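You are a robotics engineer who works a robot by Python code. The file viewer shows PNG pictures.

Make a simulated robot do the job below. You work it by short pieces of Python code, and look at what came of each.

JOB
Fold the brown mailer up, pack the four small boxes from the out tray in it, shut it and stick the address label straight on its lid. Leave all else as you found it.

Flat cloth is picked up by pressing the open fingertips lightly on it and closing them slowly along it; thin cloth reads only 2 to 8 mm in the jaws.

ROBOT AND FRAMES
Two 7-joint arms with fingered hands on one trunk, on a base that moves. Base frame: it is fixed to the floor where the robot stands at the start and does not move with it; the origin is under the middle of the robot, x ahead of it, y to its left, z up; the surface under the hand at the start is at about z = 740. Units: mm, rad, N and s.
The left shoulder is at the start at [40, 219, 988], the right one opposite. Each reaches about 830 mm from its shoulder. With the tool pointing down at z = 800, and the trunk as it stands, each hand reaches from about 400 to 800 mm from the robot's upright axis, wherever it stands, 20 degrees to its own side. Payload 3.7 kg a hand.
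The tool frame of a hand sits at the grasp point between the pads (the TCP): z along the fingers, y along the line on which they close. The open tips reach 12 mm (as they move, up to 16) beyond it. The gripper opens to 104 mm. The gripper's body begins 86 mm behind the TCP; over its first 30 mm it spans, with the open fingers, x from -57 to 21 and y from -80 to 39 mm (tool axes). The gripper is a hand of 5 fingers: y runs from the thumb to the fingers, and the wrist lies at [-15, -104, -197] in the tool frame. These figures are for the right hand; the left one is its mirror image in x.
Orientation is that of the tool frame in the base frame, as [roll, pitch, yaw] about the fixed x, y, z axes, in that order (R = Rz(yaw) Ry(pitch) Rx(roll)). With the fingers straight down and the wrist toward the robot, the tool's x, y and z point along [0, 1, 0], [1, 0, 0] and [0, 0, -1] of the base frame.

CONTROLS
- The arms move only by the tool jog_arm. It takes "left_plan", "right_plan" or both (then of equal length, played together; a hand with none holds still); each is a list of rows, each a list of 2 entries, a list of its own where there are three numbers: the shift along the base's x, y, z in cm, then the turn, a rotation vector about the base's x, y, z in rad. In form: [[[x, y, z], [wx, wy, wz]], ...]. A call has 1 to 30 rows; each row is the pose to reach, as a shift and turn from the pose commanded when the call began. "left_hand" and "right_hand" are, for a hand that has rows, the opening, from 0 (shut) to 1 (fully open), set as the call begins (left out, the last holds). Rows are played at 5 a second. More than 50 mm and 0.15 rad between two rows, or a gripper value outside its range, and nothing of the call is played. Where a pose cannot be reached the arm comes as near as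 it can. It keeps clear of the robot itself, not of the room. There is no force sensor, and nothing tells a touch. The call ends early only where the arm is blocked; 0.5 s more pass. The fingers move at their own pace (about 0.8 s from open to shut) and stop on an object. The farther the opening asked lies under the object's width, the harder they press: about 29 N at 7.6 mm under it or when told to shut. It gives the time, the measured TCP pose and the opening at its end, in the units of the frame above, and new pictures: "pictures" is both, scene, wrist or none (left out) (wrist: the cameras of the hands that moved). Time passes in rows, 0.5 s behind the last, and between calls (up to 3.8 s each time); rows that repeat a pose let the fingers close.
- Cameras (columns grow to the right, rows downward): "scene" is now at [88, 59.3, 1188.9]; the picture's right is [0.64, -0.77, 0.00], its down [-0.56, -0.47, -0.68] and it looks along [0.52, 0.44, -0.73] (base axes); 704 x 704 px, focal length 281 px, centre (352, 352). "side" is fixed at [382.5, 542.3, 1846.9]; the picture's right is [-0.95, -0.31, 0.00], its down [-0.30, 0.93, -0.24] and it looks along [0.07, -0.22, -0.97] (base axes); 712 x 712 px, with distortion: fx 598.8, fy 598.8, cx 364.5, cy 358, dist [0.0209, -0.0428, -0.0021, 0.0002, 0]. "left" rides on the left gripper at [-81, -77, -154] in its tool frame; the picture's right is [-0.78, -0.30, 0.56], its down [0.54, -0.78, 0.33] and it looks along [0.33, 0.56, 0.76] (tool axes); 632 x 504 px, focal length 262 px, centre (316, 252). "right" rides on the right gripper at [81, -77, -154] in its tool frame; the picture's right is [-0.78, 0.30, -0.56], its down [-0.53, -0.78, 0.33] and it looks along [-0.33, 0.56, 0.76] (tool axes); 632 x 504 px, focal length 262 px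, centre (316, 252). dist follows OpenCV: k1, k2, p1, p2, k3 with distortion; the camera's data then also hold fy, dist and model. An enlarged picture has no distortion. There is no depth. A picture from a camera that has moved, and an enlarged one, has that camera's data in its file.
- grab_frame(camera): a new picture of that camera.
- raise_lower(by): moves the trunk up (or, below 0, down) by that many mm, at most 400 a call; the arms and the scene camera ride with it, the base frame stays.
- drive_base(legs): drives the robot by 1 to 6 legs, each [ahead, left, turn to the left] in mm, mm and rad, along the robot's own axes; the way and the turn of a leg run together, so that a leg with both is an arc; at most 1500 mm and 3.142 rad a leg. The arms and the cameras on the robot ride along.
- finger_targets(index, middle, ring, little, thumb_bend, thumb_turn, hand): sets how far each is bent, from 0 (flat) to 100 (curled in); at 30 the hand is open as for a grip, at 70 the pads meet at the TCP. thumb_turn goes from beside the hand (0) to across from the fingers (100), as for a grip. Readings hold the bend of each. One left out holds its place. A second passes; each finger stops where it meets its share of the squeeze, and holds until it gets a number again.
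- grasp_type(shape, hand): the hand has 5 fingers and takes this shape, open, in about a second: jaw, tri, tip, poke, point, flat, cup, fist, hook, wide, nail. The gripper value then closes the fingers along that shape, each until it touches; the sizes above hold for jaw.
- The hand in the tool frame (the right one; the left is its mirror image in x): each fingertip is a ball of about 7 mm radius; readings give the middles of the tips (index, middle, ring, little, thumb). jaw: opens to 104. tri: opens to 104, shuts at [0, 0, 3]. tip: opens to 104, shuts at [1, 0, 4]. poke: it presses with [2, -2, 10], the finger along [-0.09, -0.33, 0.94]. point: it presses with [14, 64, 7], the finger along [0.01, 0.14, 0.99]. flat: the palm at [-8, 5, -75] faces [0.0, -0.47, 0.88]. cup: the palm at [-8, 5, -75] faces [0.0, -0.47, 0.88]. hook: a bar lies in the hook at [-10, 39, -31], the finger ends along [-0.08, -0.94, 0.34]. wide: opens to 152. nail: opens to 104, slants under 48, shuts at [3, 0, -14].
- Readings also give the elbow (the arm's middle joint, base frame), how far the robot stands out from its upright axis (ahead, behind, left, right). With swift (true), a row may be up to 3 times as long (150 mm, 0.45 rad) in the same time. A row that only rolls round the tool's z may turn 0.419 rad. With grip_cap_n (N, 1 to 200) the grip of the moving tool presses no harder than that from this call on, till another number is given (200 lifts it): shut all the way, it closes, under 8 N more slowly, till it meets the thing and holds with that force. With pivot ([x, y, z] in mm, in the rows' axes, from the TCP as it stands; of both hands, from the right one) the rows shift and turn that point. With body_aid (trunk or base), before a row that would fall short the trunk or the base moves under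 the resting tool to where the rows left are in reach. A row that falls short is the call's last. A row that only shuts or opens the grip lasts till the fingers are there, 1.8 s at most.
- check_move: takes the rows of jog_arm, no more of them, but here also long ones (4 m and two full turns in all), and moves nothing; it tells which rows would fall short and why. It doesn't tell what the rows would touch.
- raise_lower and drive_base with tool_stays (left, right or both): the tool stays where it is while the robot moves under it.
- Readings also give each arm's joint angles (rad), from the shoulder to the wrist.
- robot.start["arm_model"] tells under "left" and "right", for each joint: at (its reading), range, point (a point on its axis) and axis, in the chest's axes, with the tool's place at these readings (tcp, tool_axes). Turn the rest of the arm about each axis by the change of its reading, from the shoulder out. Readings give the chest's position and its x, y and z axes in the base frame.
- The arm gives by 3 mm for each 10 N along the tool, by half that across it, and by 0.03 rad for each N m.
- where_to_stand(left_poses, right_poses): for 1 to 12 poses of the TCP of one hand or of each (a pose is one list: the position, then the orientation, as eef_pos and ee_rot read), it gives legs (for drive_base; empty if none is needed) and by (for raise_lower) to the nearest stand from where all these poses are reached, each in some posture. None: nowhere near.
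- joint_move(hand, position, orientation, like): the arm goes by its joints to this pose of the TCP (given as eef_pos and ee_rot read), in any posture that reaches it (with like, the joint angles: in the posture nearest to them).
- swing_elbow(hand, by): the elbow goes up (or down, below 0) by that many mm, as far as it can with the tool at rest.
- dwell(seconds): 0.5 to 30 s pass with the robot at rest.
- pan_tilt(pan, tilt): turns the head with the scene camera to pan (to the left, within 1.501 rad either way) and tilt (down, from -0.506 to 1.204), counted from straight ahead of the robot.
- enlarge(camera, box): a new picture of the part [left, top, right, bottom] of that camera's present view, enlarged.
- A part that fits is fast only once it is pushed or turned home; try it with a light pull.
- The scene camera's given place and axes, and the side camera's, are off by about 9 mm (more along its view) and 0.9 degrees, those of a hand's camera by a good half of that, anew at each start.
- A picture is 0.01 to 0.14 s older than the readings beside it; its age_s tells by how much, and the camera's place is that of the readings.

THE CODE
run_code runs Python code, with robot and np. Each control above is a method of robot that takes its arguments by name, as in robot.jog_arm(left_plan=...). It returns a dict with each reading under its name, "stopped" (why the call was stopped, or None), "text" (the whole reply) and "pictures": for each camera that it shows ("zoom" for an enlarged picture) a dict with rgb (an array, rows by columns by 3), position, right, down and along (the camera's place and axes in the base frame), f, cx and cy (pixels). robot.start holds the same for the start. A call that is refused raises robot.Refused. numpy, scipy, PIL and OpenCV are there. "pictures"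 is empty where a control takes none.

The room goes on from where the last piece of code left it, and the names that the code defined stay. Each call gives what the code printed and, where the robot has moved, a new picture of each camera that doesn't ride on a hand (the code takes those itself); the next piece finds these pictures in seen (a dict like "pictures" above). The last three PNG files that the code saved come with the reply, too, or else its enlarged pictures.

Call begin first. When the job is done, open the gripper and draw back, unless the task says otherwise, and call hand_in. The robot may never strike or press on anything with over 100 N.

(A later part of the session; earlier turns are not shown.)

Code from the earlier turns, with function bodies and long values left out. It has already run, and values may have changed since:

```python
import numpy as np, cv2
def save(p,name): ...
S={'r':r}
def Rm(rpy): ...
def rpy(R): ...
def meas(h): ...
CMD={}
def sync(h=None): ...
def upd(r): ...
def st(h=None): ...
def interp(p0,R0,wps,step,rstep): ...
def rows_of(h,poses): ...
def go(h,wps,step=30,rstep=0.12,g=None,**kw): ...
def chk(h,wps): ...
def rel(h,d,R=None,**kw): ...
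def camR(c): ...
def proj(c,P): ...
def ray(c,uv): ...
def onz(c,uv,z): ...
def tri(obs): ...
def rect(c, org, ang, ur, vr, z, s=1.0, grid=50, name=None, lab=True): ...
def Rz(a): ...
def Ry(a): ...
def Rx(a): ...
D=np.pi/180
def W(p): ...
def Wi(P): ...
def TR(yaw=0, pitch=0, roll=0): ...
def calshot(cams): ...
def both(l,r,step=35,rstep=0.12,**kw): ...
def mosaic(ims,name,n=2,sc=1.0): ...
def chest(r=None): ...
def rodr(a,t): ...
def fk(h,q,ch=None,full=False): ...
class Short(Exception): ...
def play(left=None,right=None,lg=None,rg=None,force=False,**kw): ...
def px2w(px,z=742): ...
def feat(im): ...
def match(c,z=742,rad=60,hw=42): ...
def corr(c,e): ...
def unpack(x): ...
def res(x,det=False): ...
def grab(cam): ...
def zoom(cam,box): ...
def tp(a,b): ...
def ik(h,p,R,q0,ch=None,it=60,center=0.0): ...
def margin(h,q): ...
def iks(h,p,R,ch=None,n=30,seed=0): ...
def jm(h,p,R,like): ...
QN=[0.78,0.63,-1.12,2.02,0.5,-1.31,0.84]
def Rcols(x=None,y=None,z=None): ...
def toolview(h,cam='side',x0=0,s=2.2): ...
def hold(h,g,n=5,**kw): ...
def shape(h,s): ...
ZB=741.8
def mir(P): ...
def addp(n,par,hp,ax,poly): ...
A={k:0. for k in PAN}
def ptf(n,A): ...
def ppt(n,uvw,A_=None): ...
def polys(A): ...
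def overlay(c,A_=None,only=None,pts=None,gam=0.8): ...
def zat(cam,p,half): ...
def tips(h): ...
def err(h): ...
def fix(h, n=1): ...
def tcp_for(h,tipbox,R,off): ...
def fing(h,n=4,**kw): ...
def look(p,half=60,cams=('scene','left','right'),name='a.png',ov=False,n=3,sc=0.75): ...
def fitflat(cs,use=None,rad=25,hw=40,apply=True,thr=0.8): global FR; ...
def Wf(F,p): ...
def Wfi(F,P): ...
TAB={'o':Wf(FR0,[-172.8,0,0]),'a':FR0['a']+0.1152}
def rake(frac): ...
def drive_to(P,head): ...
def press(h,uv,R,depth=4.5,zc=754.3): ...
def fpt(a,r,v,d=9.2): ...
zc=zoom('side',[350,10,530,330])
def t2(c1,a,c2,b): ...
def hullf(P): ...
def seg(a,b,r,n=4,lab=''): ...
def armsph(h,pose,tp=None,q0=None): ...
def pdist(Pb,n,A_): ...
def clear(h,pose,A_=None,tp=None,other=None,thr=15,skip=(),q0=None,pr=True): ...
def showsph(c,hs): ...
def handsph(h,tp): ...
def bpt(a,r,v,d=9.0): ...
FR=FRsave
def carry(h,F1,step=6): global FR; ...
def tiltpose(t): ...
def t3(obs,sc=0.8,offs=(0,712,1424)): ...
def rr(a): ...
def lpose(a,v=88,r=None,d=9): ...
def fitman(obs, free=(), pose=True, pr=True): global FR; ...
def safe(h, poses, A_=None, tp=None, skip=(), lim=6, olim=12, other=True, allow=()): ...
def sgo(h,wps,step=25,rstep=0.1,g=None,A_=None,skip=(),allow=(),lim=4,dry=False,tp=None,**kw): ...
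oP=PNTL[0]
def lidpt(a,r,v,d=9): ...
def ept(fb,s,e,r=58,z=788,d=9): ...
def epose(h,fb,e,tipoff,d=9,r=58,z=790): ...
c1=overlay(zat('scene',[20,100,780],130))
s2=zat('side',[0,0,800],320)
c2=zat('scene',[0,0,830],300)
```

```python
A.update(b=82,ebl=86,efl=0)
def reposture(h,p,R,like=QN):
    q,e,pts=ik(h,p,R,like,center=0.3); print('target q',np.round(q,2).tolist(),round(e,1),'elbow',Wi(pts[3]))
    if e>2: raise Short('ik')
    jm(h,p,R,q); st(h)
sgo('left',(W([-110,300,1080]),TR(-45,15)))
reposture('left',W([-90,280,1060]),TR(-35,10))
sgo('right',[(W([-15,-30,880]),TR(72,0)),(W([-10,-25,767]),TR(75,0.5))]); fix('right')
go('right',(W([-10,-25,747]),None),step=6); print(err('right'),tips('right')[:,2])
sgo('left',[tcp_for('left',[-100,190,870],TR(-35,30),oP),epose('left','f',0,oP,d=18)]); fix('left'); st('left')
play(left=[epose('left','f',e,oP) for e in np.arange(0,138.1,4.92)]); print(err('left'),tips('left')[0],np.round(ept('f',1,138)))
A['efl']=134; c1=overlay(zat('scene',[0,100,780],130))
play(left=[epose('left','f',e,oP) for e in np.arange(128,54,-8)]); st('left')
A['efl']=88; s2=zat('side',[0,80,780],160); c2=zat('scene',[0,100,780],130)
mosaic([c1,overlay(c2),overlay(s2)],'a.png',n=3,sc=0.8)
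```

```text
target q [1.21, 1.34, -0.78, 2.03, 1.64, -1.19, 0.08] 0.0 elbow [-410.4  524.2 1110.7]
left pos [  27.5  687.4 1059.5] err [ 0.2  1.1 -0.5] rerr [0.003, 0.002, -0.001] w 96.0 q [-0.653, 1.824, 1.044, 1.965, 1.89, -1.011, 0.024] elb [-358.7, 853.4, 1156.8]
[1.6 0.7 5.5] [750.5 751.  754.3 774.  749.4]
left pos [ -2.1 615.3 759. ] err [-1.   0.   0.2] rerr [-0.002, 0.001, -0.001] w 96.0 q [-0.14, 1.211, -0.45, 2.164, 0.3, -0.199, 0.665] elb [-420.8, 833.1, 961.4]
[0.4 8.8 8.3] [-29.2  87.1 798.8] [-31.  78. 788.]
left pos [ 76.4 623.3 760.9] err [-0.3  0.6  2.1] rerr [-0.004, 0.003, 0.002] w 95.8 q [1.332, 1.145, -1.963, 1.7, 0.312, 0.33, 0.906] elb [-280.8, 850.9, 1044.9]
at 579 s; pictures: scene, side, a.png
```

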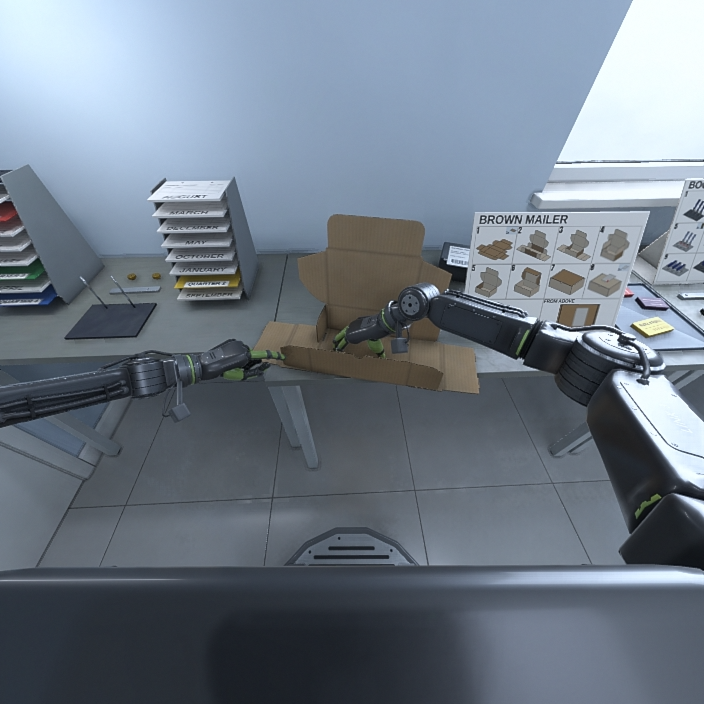

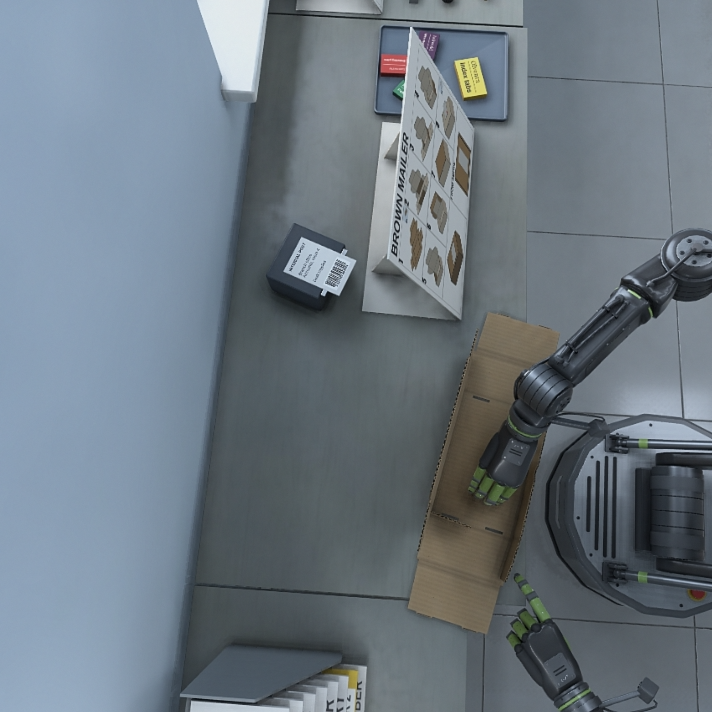

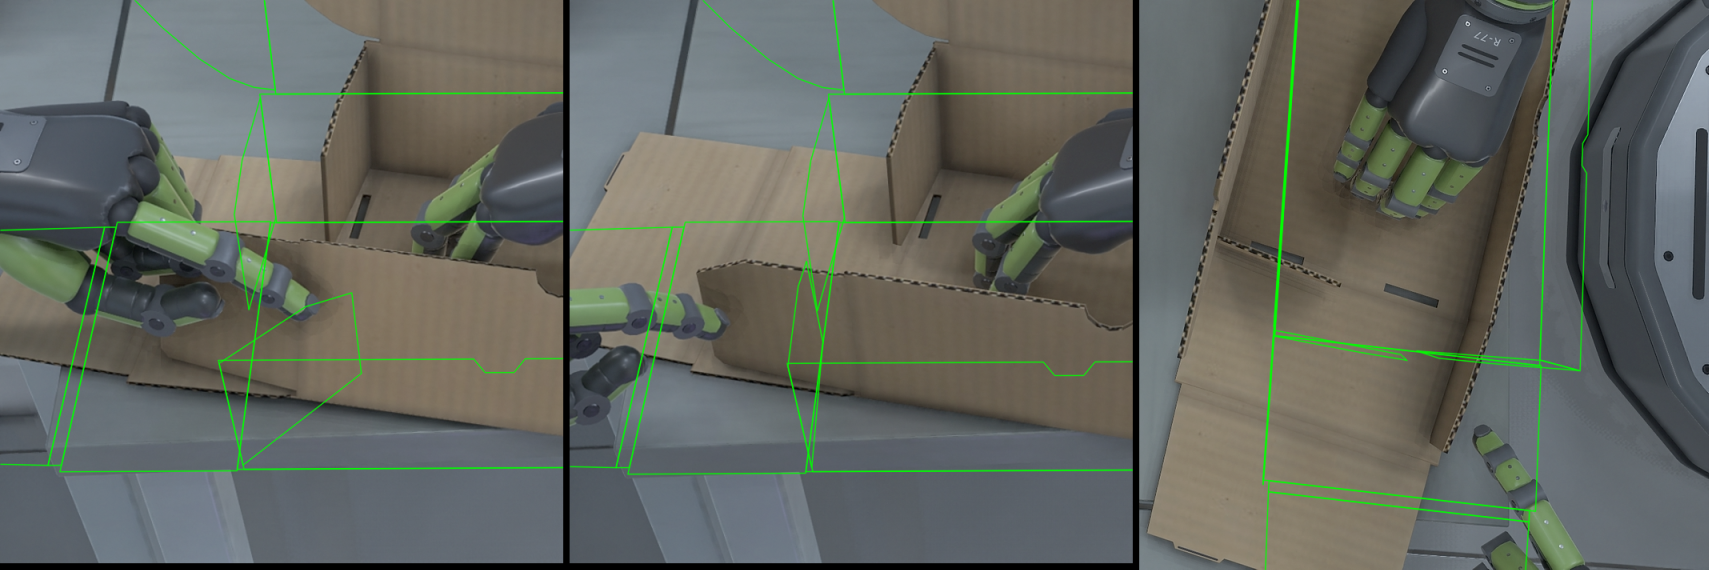

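```python
p=Wi(CMD['left'][0]); go('left',[(W(p+[-25,35,10]),None),(W(p+[-25,60,100]),None)])
s2=zoom('side',[330,290,690,650]); c2=zoom('scene',[230,190,510,470])
zc2=zoom('side',[350,10,530,330])
mosaic([c2,s2],'a.png'); mosaic([zc,zc2,np.clip(np.abs(zc['rgb'].astype(int)-zc2['rgb'])*3,0,255).astype(np.uint8)],'b.png',n=3,sc=0.7)
```

```text
at 583 s; pictures: scene, side, a.png, b.png
```

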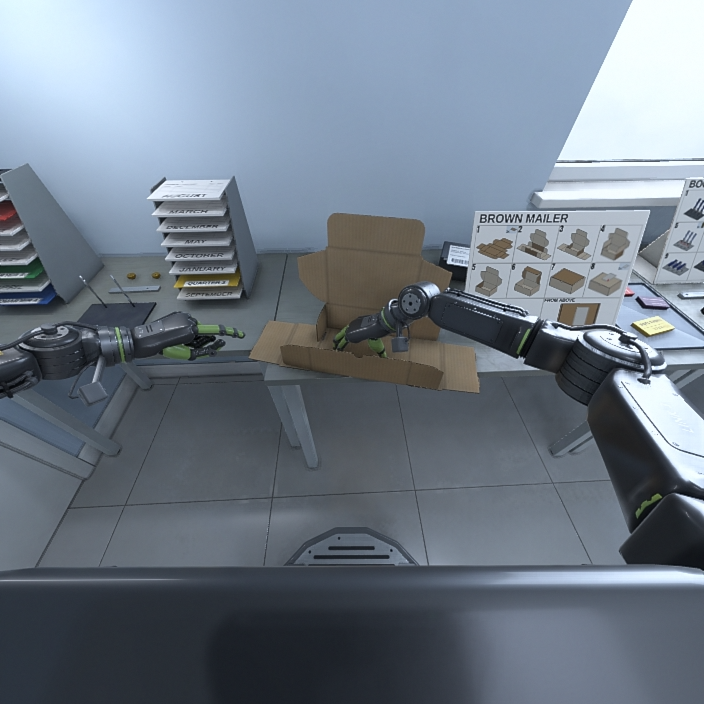

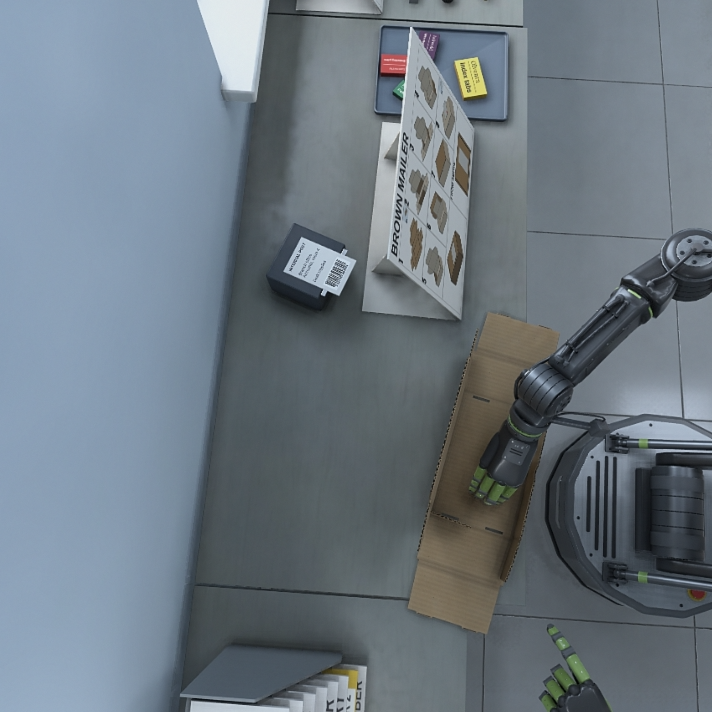

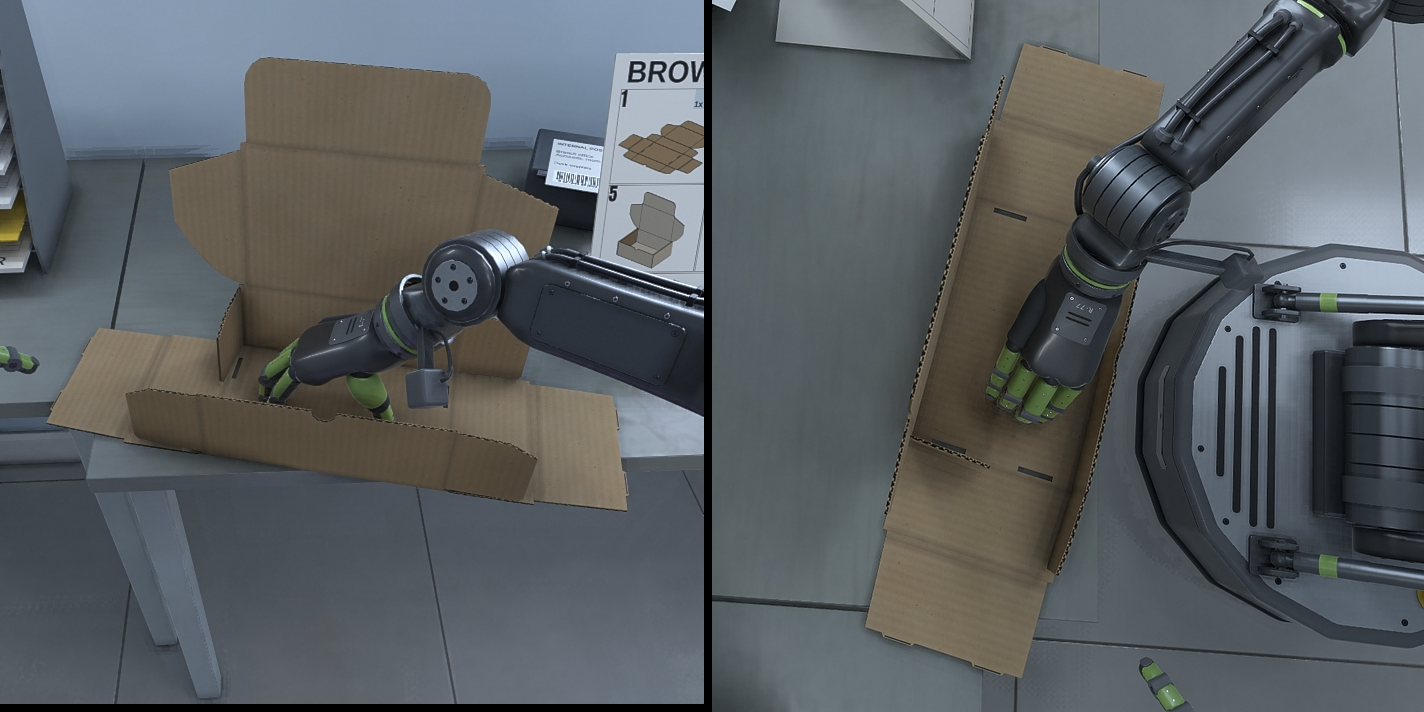

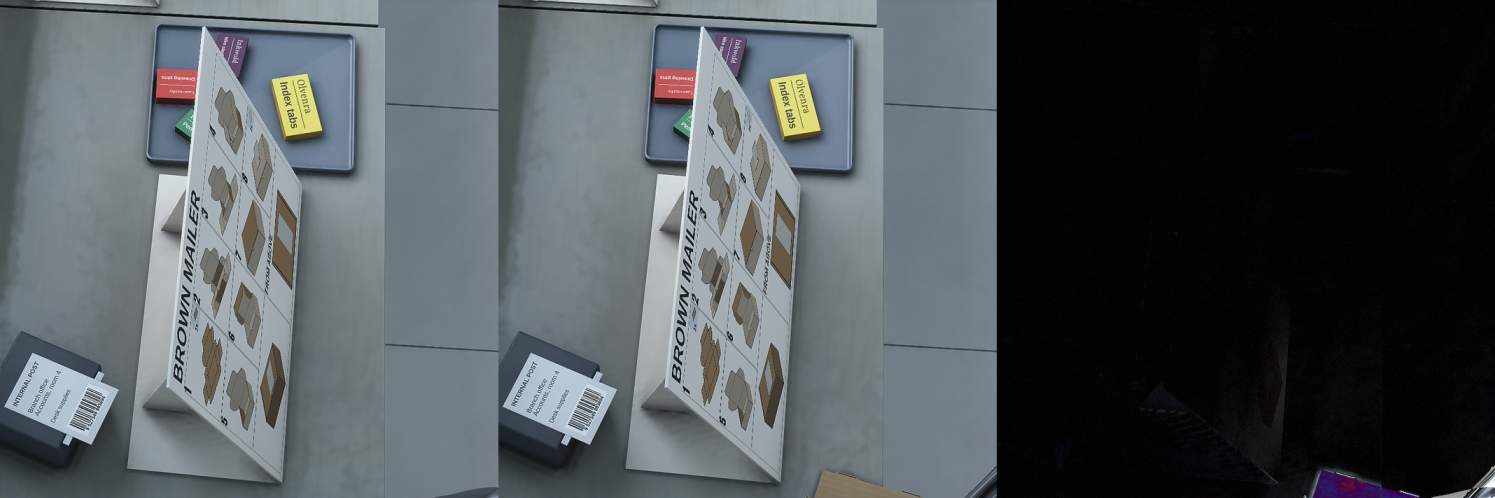

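```python
FR={'o':Wf(TAB,[72,-30,0]),'a':TAB['a']-15*D}; A.update(f=100,efl=5)
fitman([('il',(-71.3,280.5),s2,(1021-712,677)),('il',(71.3,280.5),s2,(866-712,627)),('ir',(71.3,-280.5),s2,(1023-712,44)),('ir',(-71.3,-280.5),s2,(1163-712,82)),
        ('ir',(-71.3,-280.5),c2,(627,510)),('il',(-71.3,280.5),c2,(49,423)),
        ('f',(-155,10.5),c2,(311,408)),('f',(-155,-10.5),c2,(333,411)),('efl',(-137.5,186.5),c2,(126,393)),('efl',(-137.5,186.5),s2,(1058-712,576)),('efr',(-137.5,-186.5),c2,(536,458)),
        ('ebl',(137.5,186.5),s2,(990-712,467)),('ebl',(137.5,186.5),c2,(216,339)),('b',(155,114.7),c2,(240,285)),('b',(155,114.7),s2,(912-712,438)),('wl',(274,176.5),c2,(170,170)),('wl',(274,176.5),s2,(886-712,516))],free=('f','efl','efr','ebl','b','lid'))
mosaic([overlay(c2),overlay(s2)],'a.png'); print(tips('right'))
```

```text
shift [  1.6 -12.    1.6] {'f': 98.4, 'efl': 0.9, 'efr': -3.1, 'ebl': 86.0, 'b': 84.3, 'lid': -0.6} res 3.2 TAB [ 70.4 -42. ] -13.4
[[-29.7  59.9 750.1]
 [-12.5  59.2 749.5]
 [  3.9  59.4 753.9]
 [ 19.   55.3 773.6]
 [-32.6 -53.3 749.4]]
at 583 s; pictures: a.png
```

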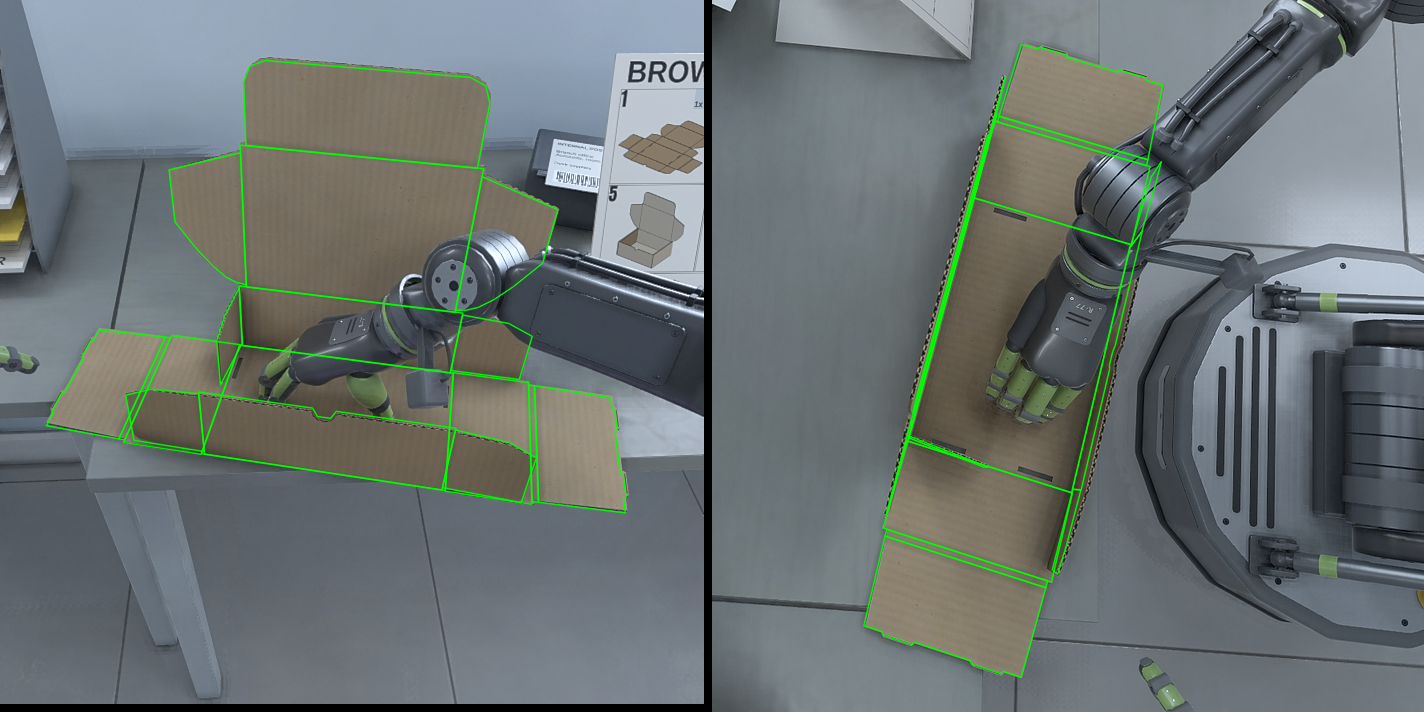

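```python
A.update(f=97,efr=0)
Rv=TR(-95,8)
sgo('left',[tcp_for('left',[-52,170,880],Rv,oP),tcp_for('left',[-50,112,850],Rv,oP),tcp_for('left',[-50,112,808],Rv,oP)]); fix('left')
go('left',tcp_for('left',[-71.5,112,808],Rv,oP),step=4); print(tips('left')[0])
go('left',[tcp_for('left',[-58,112,812],Rv,oP),tcp_for('left',[-58,125,870],Rv,oP)],step=20); A['f']=88
def epose(h,fb,e,tipoff,d=9,r=56,z=None):
    s=1 if h=='left' else -1
    if z is None: z=np.interp(e,[0,60,100],[757,757,768])
    yaw=np.interp(e,[0,40,90,135],[-88,-82,-62,-50]) if fb=='b' else np.interp(e,[0,40,90,135],[-35,-45,-75,-95])
    return tcp_for(h,ept(fb,s,e,r,z,d),TR(s*yaw,16),tipoff)
es=list(range(0,136,15)); print(safe('left',[epose('left','f',e,oP) for e in es],[dict(A,efl=e) for e in es]))
sgo('left',[tcp_for('left',[-105,185,870],TR(-50,16),oP),tcp_for('left',[-105,175,800],TR(-35,16),oP),epose('left','f',0,oP,d=20)]); fix('left')
s1=zat('side',[-30,100,780],130)
play(left=[epose('left','f',e,oP) for e in np.arange(-4,36.1,4)]); print(err('left'),tips('left')[0],np.round(ept('f',1,36,56,757)))
s2=zat('side',[-30,100,780],130); c2=zat('scene',[-30,100,780],130)
mosaic([overlay(s1),overlay(s2,dict(A,efl=34)),overlay(c2,dict(A,efl=34))],'a.png',n=3,sc=0.8)
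```

```text
[-73.  112.5 808.4]
(['efl', 'ebl', 'other'], 'ebl-f2 -4@9; efl-tip0 1@0; sl-tip0 7@1; table-tip0 10@0; other-tip0/f0 11@9; base-tip0 16@6')
[2.1 2.5 0.8] [-50.6 168.8 758.1] [-51. 165. 757.]
at 601 s; pictures: scene, side, a.png
```

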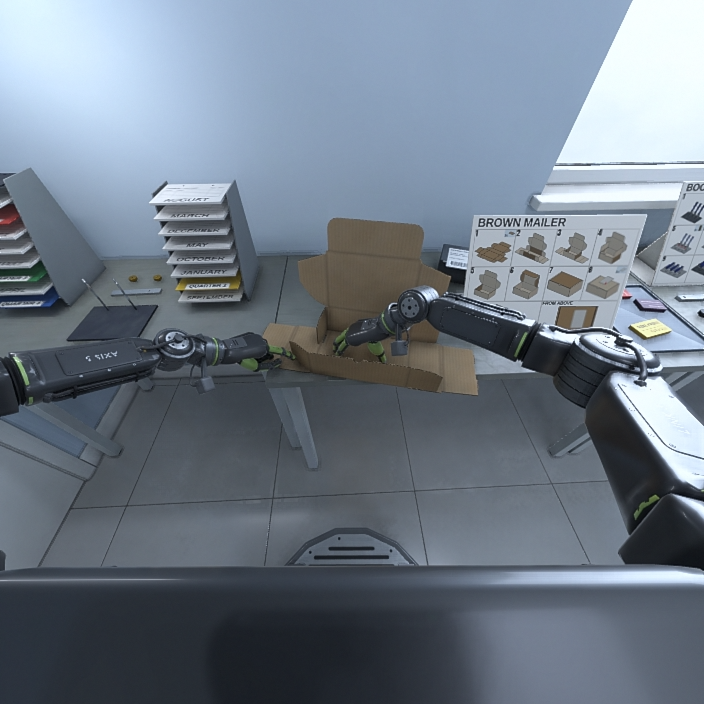

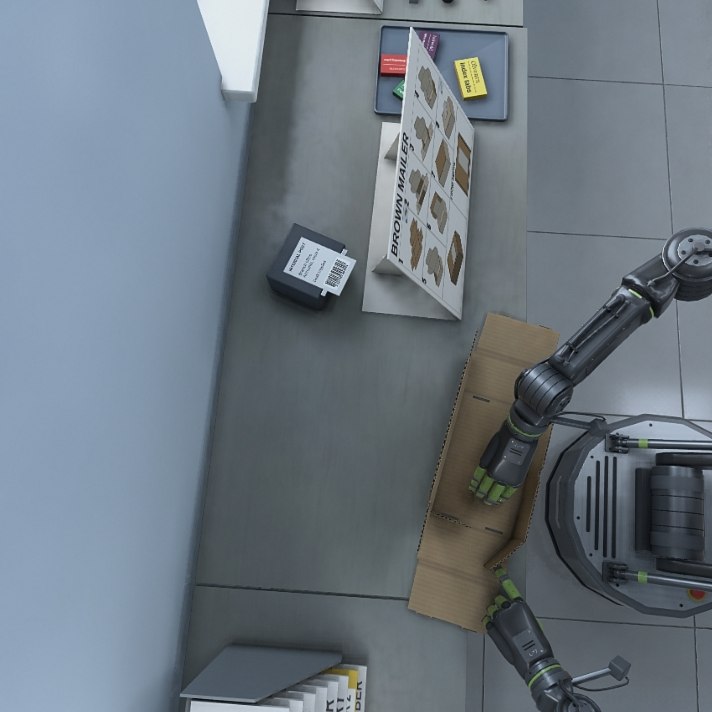

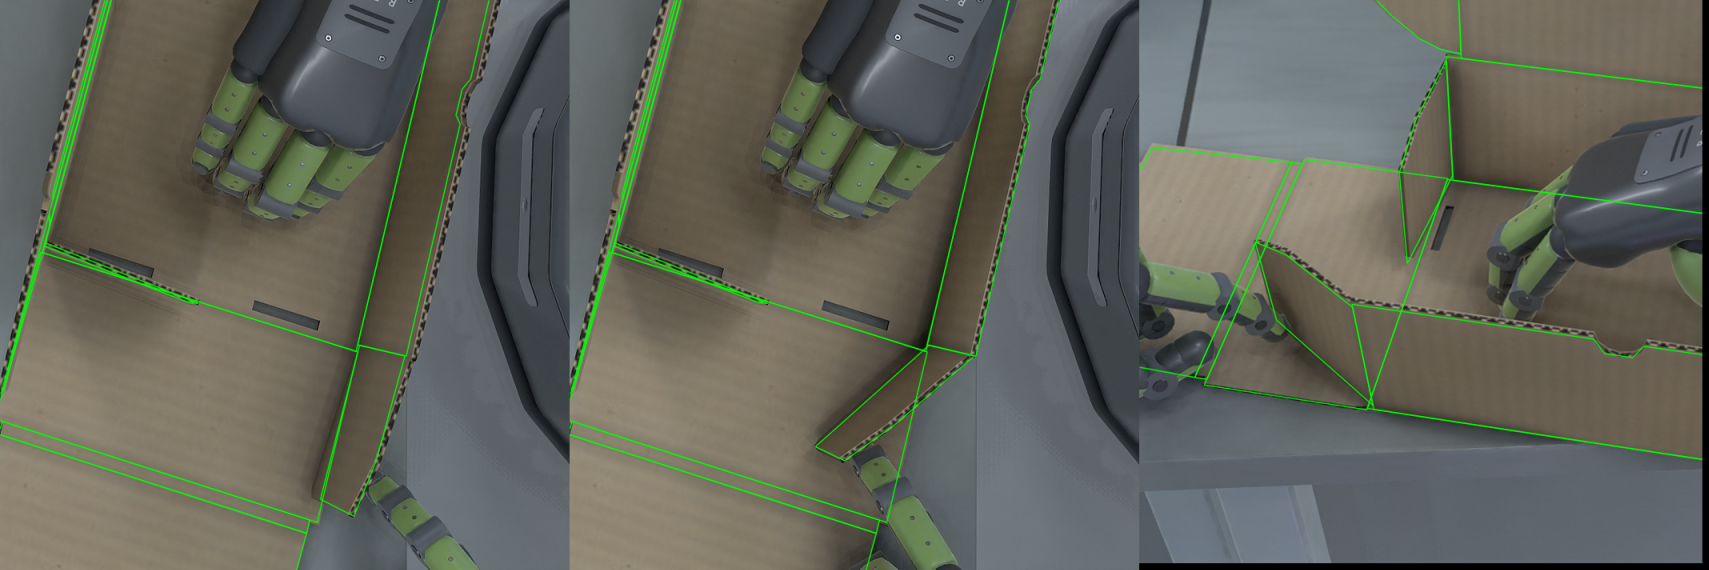

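```python
go('right',(CMD['right'][0]+W([12,-32,0])-W([0,0,0]),None),step=6); print(tips('right'),err('right'))
fitflat([zat('side',[0,0,800],320)],use=[10,11,12,16,17,18,19],rad=25)
def epose(h,fb,e,tipoff,d=9,r=56,z=None):
    s=1 if h=='left' else -1
    if z is None: z=np.interp(e,[0,60,100],[757,757,764])
    yaw=np.interp(e,[0,40,90,135],[-88,-82,-62,-50]) if fb=='b' else np.interp(e,[0,40,90,135],[-35,-45,-75,-100])
    return tcp_for(h,ept(fb,s,e,r,z,d),TR(s*yaw,16),tipoff)
es=list(range(45,139,15))+[139]; print(safe('left',[epose('left','f',e,oP) for e in es],[dict(A,efl=e) for e in es]))
play(left=[epose('left','f',e,oP) for e in np.arange(40,139.1,4.5)]); print(err('left'),tips('left')[0],np.round(ept('f',1,139,56,764)))
A['efl']=134; c1=overlay(zat('scene',[0,100,780],130))
play(left=[epose('left','f',e,oP) for e in np.arange(130,60,-8)])
A['efl']=88; s2=zat('side',[0,80,780],160); c2=zat('scene',[0,100,780],130)
mosaic([c1,overlay(c2),overlay(s2)],'a.png',n=3,sc=0.8)
```

```text
[[-17.1  29.1 751.3]
 [  0.5  30.3 750.5]
 [ 16.5  28.6 755. ]
 [ 31.7  24.5 774.7]
 [-19.2 -81.9 750. ]] [2.  2.9 6.4]
fit n 6 shift [ 2.6 -9.3] deg -0.74 med res 0.3
(['efl', 'ebl'], 'ebl-f2 -10@7; efl-tip0 1@0; sl-tip0 7@0; table-tip0 10@0; base-tip0 13@3')
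Traceback (most recent call last):
  File "code67", line 10, in <module>
    play(left=[epose('left','f',e,oP) for e in np.arange(40,139.1,4.5)]); print(err('left'),tips('left')[0],np.round(ept('f',1,139,56,764)))
    ~~~~^^^^^^^^^^^^^^^^^^^^^^^^^^^^^^^^^^^^^^^^^^^^^^^^^^^^^^^^^^^^^^^^
  File "code14", line 13, in play
    if 'fall short' in t: raise Short('chunk %d: '%i+t.split('\n')[0]+' | '+' | '.join(l for l in t.split('\n')[1:] if 'short' in l))
                          ^^^^^^^^^^^^^^^^^^^^^^^^^^^^^^^^^^^^^^^^^^^^^^^^^^^^^^^^^^^^^^^^^^^^^^^^^^^^^^^^^^^^^^^^^^^^^^^^^^^^^^^^^^^
Short: chunk 0: left hand would fall short: row 18, 19, 20, 21, 22, 23 (row 18: joint 4 at its end (1 is at the shoulder); short by 6.0 mm and 0.052 rad; the last pose is in reach with the trunk moved by -200.0 mm; with body_aid the robot looks for a place from which the rows are in reach) |
at 606 s; pictures: scene, side, 764_zoom.png
```

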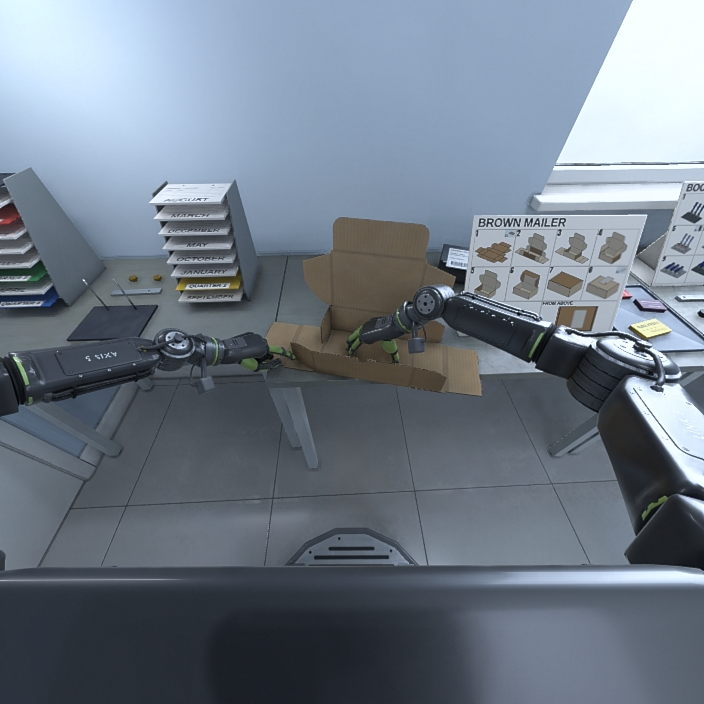

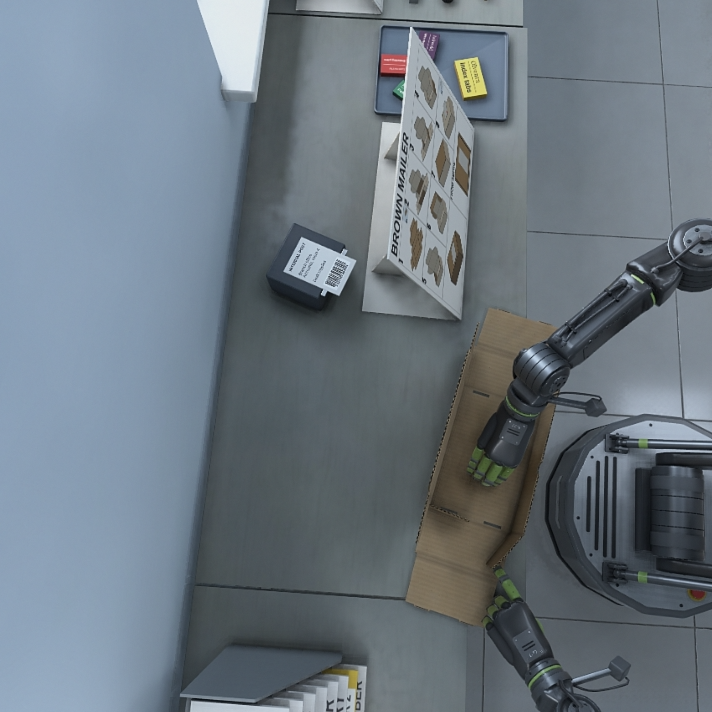

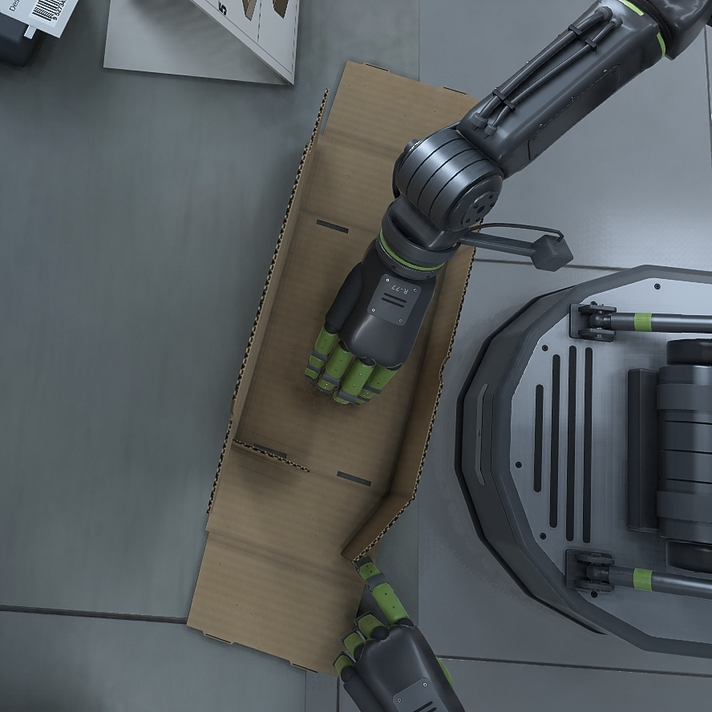

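```python
def epose(h,fb,e,tipoff,d=9,r=56,z=None):
    s=1 if h=='left' else -1
    if z is None: z=np.interp(e,[0,60,100],[757,757,764])
    yaw=np.interp(e,[0,40,90,135],[-88,-82,-62,-50]) if fb=='b' else np.interp(e,[0,40,90,135],[-35,-45,-65,-78])
    return tcp_for(h,ept(fb,s,e,r,z,d),TR(s*yaw,18),tipoff)
es=list(range(45,139,15))+[139]; b_,m_=safe('left',[epose('left','f',e,oP) for e in es],[dict(A,efl=e) for e in es]); print(b_,m_)
play(left=[epose('left','f',e,oP) for e in np.arange(40,139.1,4.5)]); print(err('left'),tips('left')[0],np.round(ept('f',1,139,56,764)))
A['efl']=134; c1=overlay(zat('scene',[0,100,780],130))
play(left=[epose('left','f',e,oP) for e in np.arange(130,60,-8)])
A['efl']=88; s2=zat('side',[0,80,780],160); c2=zat('scene',[0,100,780],130)
mosaic([c1,overlay(c2),overlay(s2)],'a.png',n=3,sc=0.8)
```

```text
['efl'] efl-tip0 1@0; sl-tip0 7@0; table-tip0 10@0; ebl-f2 10@7; base-tip0 13@3; rl-th 19@1; il-th 20@1
[1.1 2.  1.2] [-31.   79.9 766.9] [-33.  78. 764.]
at 616 s; pictures: scene, side, a.png
```

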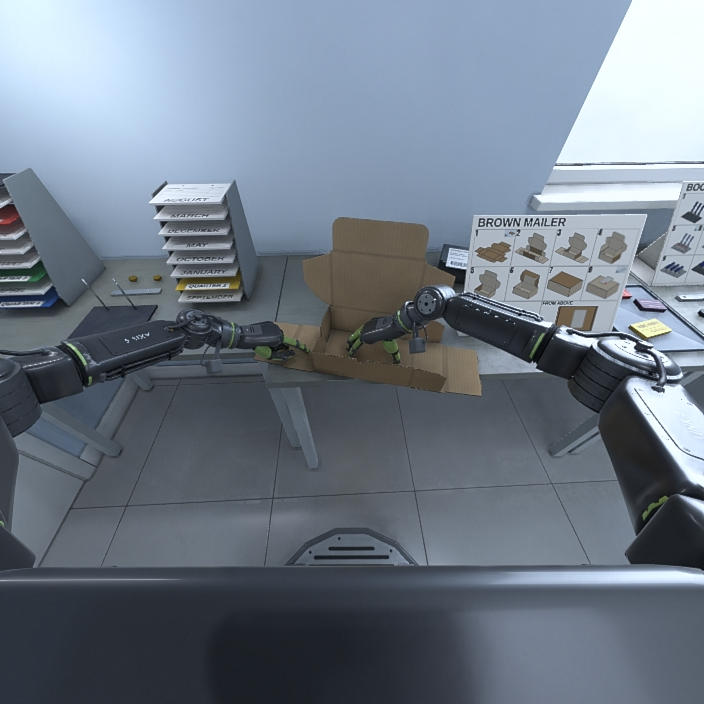

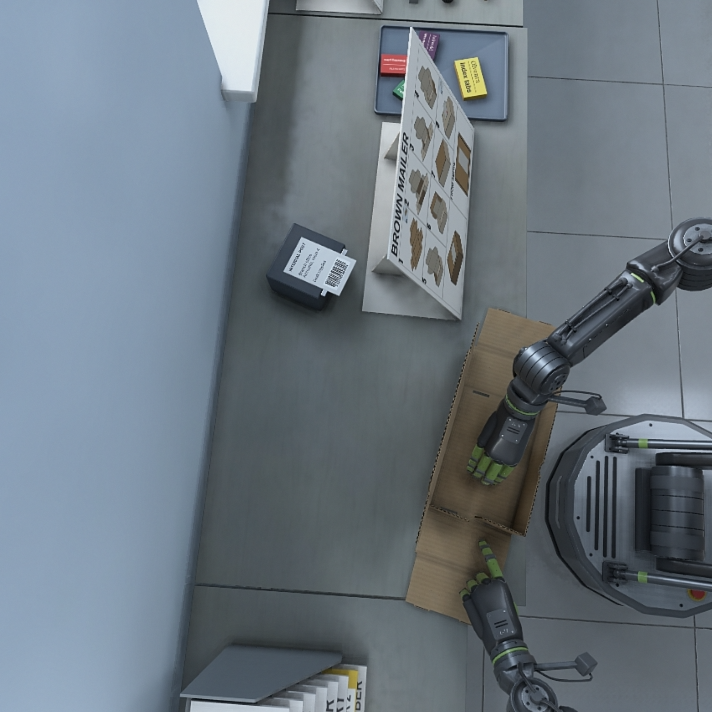

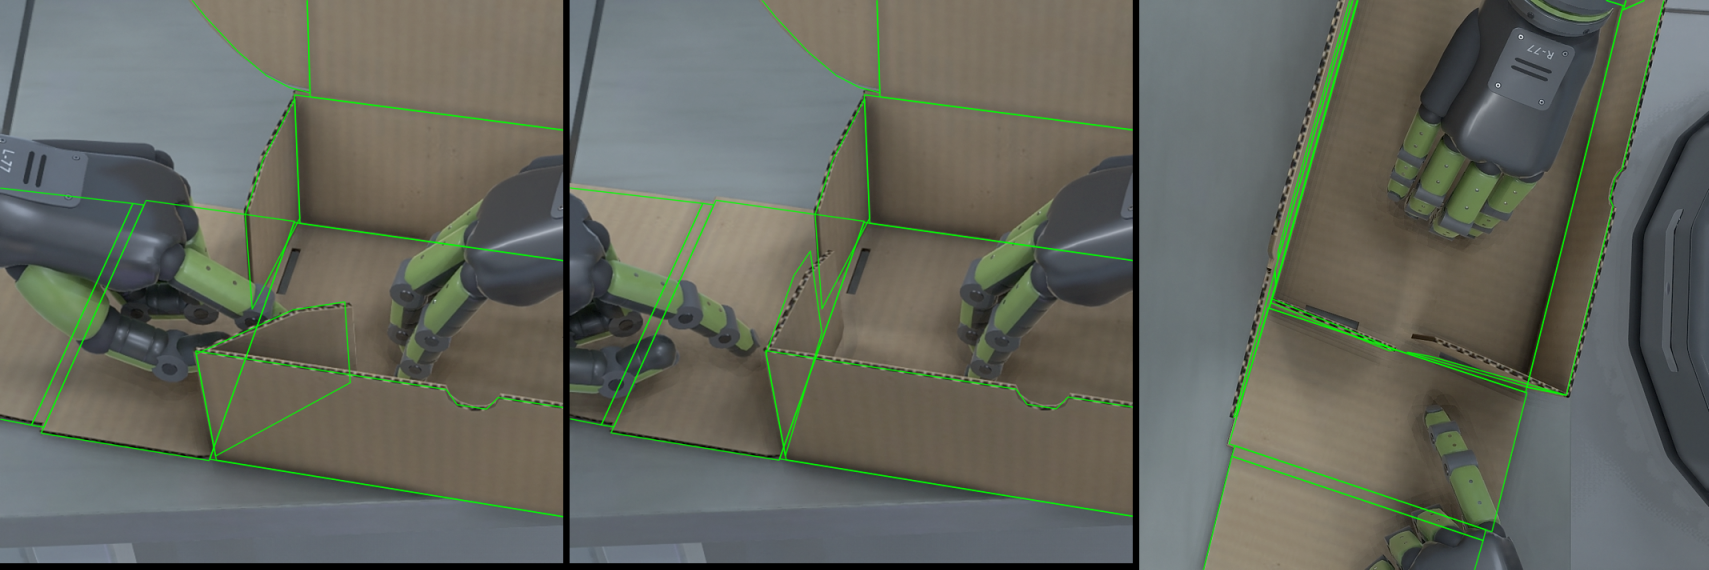

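```python
A.update(efl=96,f=88,b=83)
sgo('left',[tcp_for('left',[-30,190,800],TR(-50,18),oP),tcp_for('left',[-30,230,900],TR(-45,18),oP)],allow=('sl',))
def unpress(h): rel(h,[0,0,12],step=6)
def pinch_front(h,v=0,cap=20,z=801):
    uw=-76.7-(z-3-ZB)/np.tan(A['f']*D)+3.5
    sgo(h,[(W([uw,v,875]),TR(0,0))],step=25); hold(h,0.5,n=3)
    go(h,(W([uw,v,z]),None),step=20); fix(h)
    hold(h,0.0,n=7,grip_cap_n=cap); print('pinch',S['r'][h+'_grip_width'],tips(h)[[0,1,2,4]].round(0).tolist())
unpress('right'); sgo('right',[(CMD['right'][0]+[0,0,110],None)])
pinch_front('right',5)
s2=zat('side',[0,0,800],320); fitflat([s2],use=[10,11,12,16,17,18,19],rad=25); print(Wfi(TAB,FR['o']),(FR['a']-TAB['a'])/D)
carry('right',{'o':Wf(TAB,[54,20,0]),'a':TAB['a']+1*D})
s2=zat('side',[0,0,800],320); fitflat([s2],use=[10,11,12,16,17,18,19],rad=25); print(Wfi(TAB,FR['o']),(FR['a']-TAB['a'])/D)
mosaic([overlay(zat('scene',[0,0,830],300)),overlay(s2)],'a.png')
```

```text
pinch 0.0 [[-73.0, 14.0, 796.0], [-72.0, -4.0, 796.0], [-73.0, -21.0, 799.0], [-85.0, 8.0, 796.0]]
fit n 5 shift [-1.2 -1.5] deg -1.41 med res 0.39
[ 69.3 -52.8   0. ] -15.500044021020093
fit n 3 shift [ -3.8 -12. ] deg -8.06 med res 0.21
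[50.4  7.9  0. ] -7.062621762390232
at 638 s; pictures: scene, side, a.png
```

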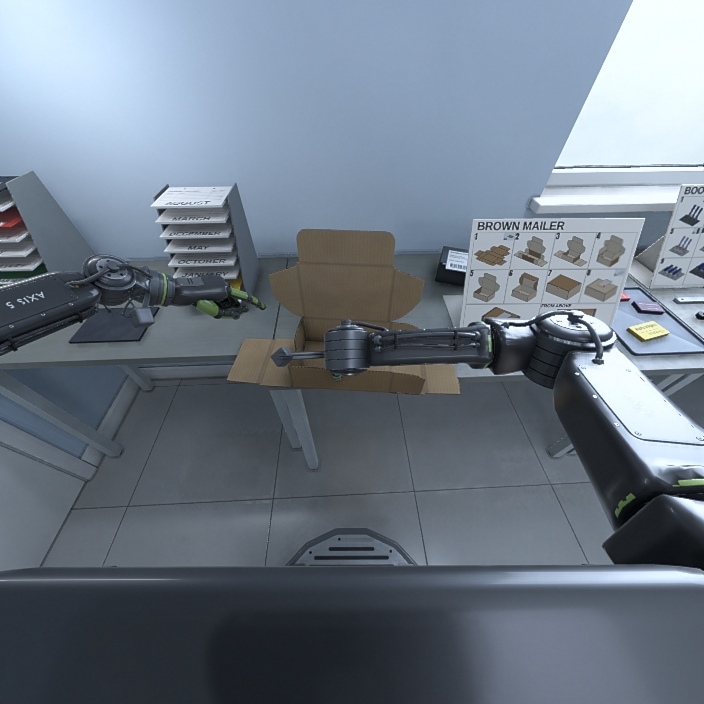

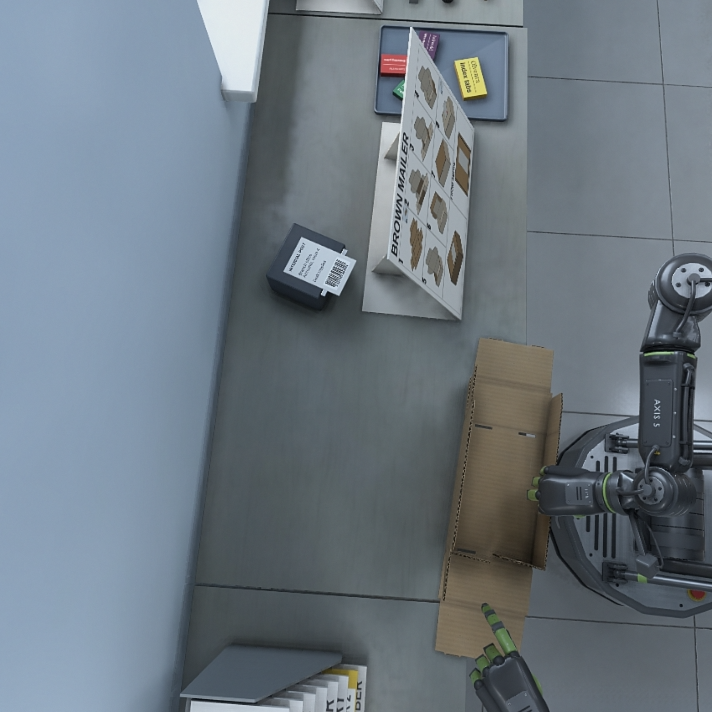

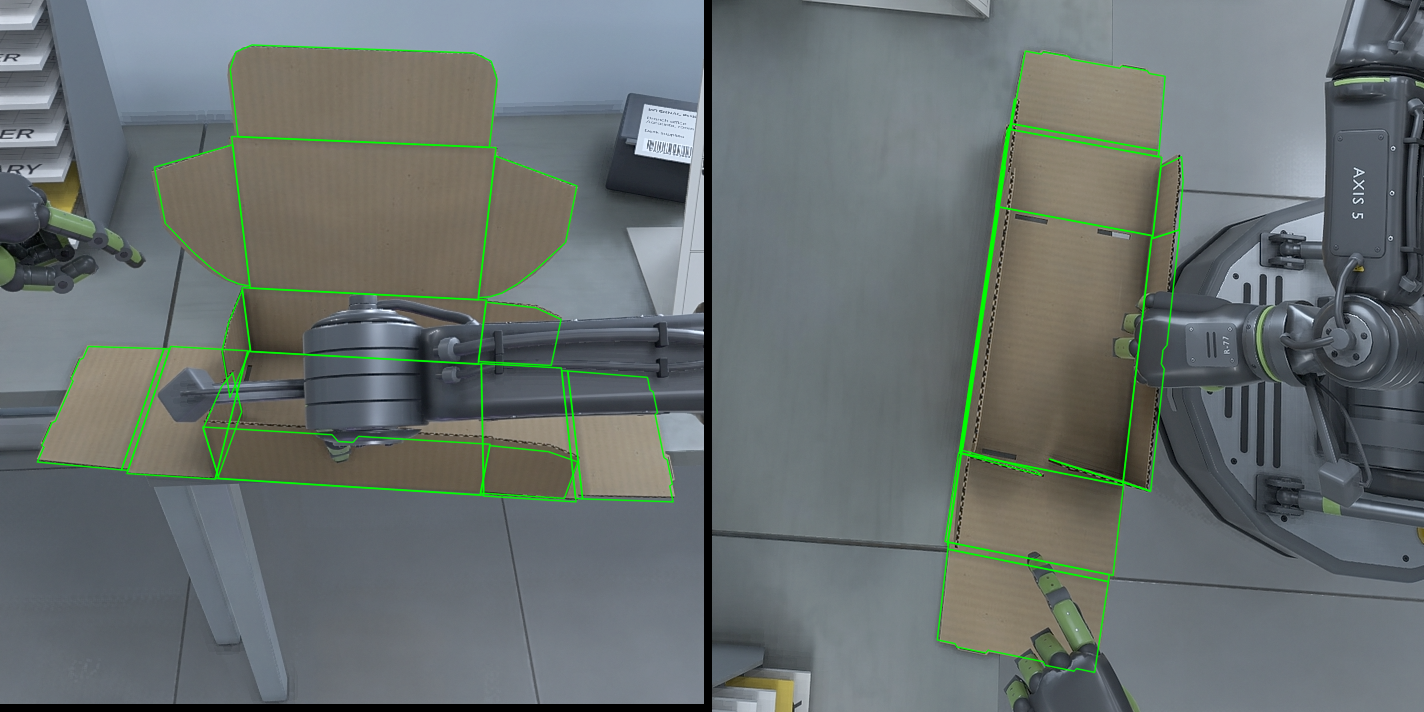

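```python
carry('right',{'o':Wf(TAB,[58,15,0]),'a':TAB['a']+0*D})
def release_up(h,g=0.5,dz=75):
    hold(h,g,n=5); rel(h,[0,0,dz],step=20)
release_up('right')
sgo('right',[(W([-60,-190,900]),TR(35,18))])
shape('right','point'); shape('left','jaw'); hold('left',1.0); hold('left',1.0); PNTR=np.array(S['r']['right_fingertips']); JAWL=np.array(S['r']['left_fingertips']); oPR=PNTR[0]; print(PNTR,JAWL)
def fitbase(use=(10,11,12,16,17,18,19)):
    s2=zat('side',[0,0,800],320); fitflat([s2],use=list(use),rad=25); print('TAB',Wfi(TAB,FR['o'])[:2],round((FR['a']-TAB['a'])/D,1)); return s2
s2=fitbase(); A.update(f=89,b=85)
mosaic([overlay(zat('scene',[0,0,830],300)),overlay(s2)],'a.png')
```

```text
[[ 13.7  63.4  -0.1]
 [ -9.9  -7.2 -57.8]
 [-25.4  -9.3 -62.2]
 [-37.   -9.9 -67.4]
 [ 17.9  30.7 -26.4]] [[ -6.2  58.    1.9]
 [ 11.6  59.7   3.6]
 [ 28.5  59.8   0.9]
 [ 43.3  57.3 -19.1]
 [  0.7 -59.2   1.7]]
fit n 5 shift [-0.3  1.8] deg 0.33 med res 0.19
TAB [57.7 16.8] 0.3
at 655 s; pictures: scene, side, a.png
```

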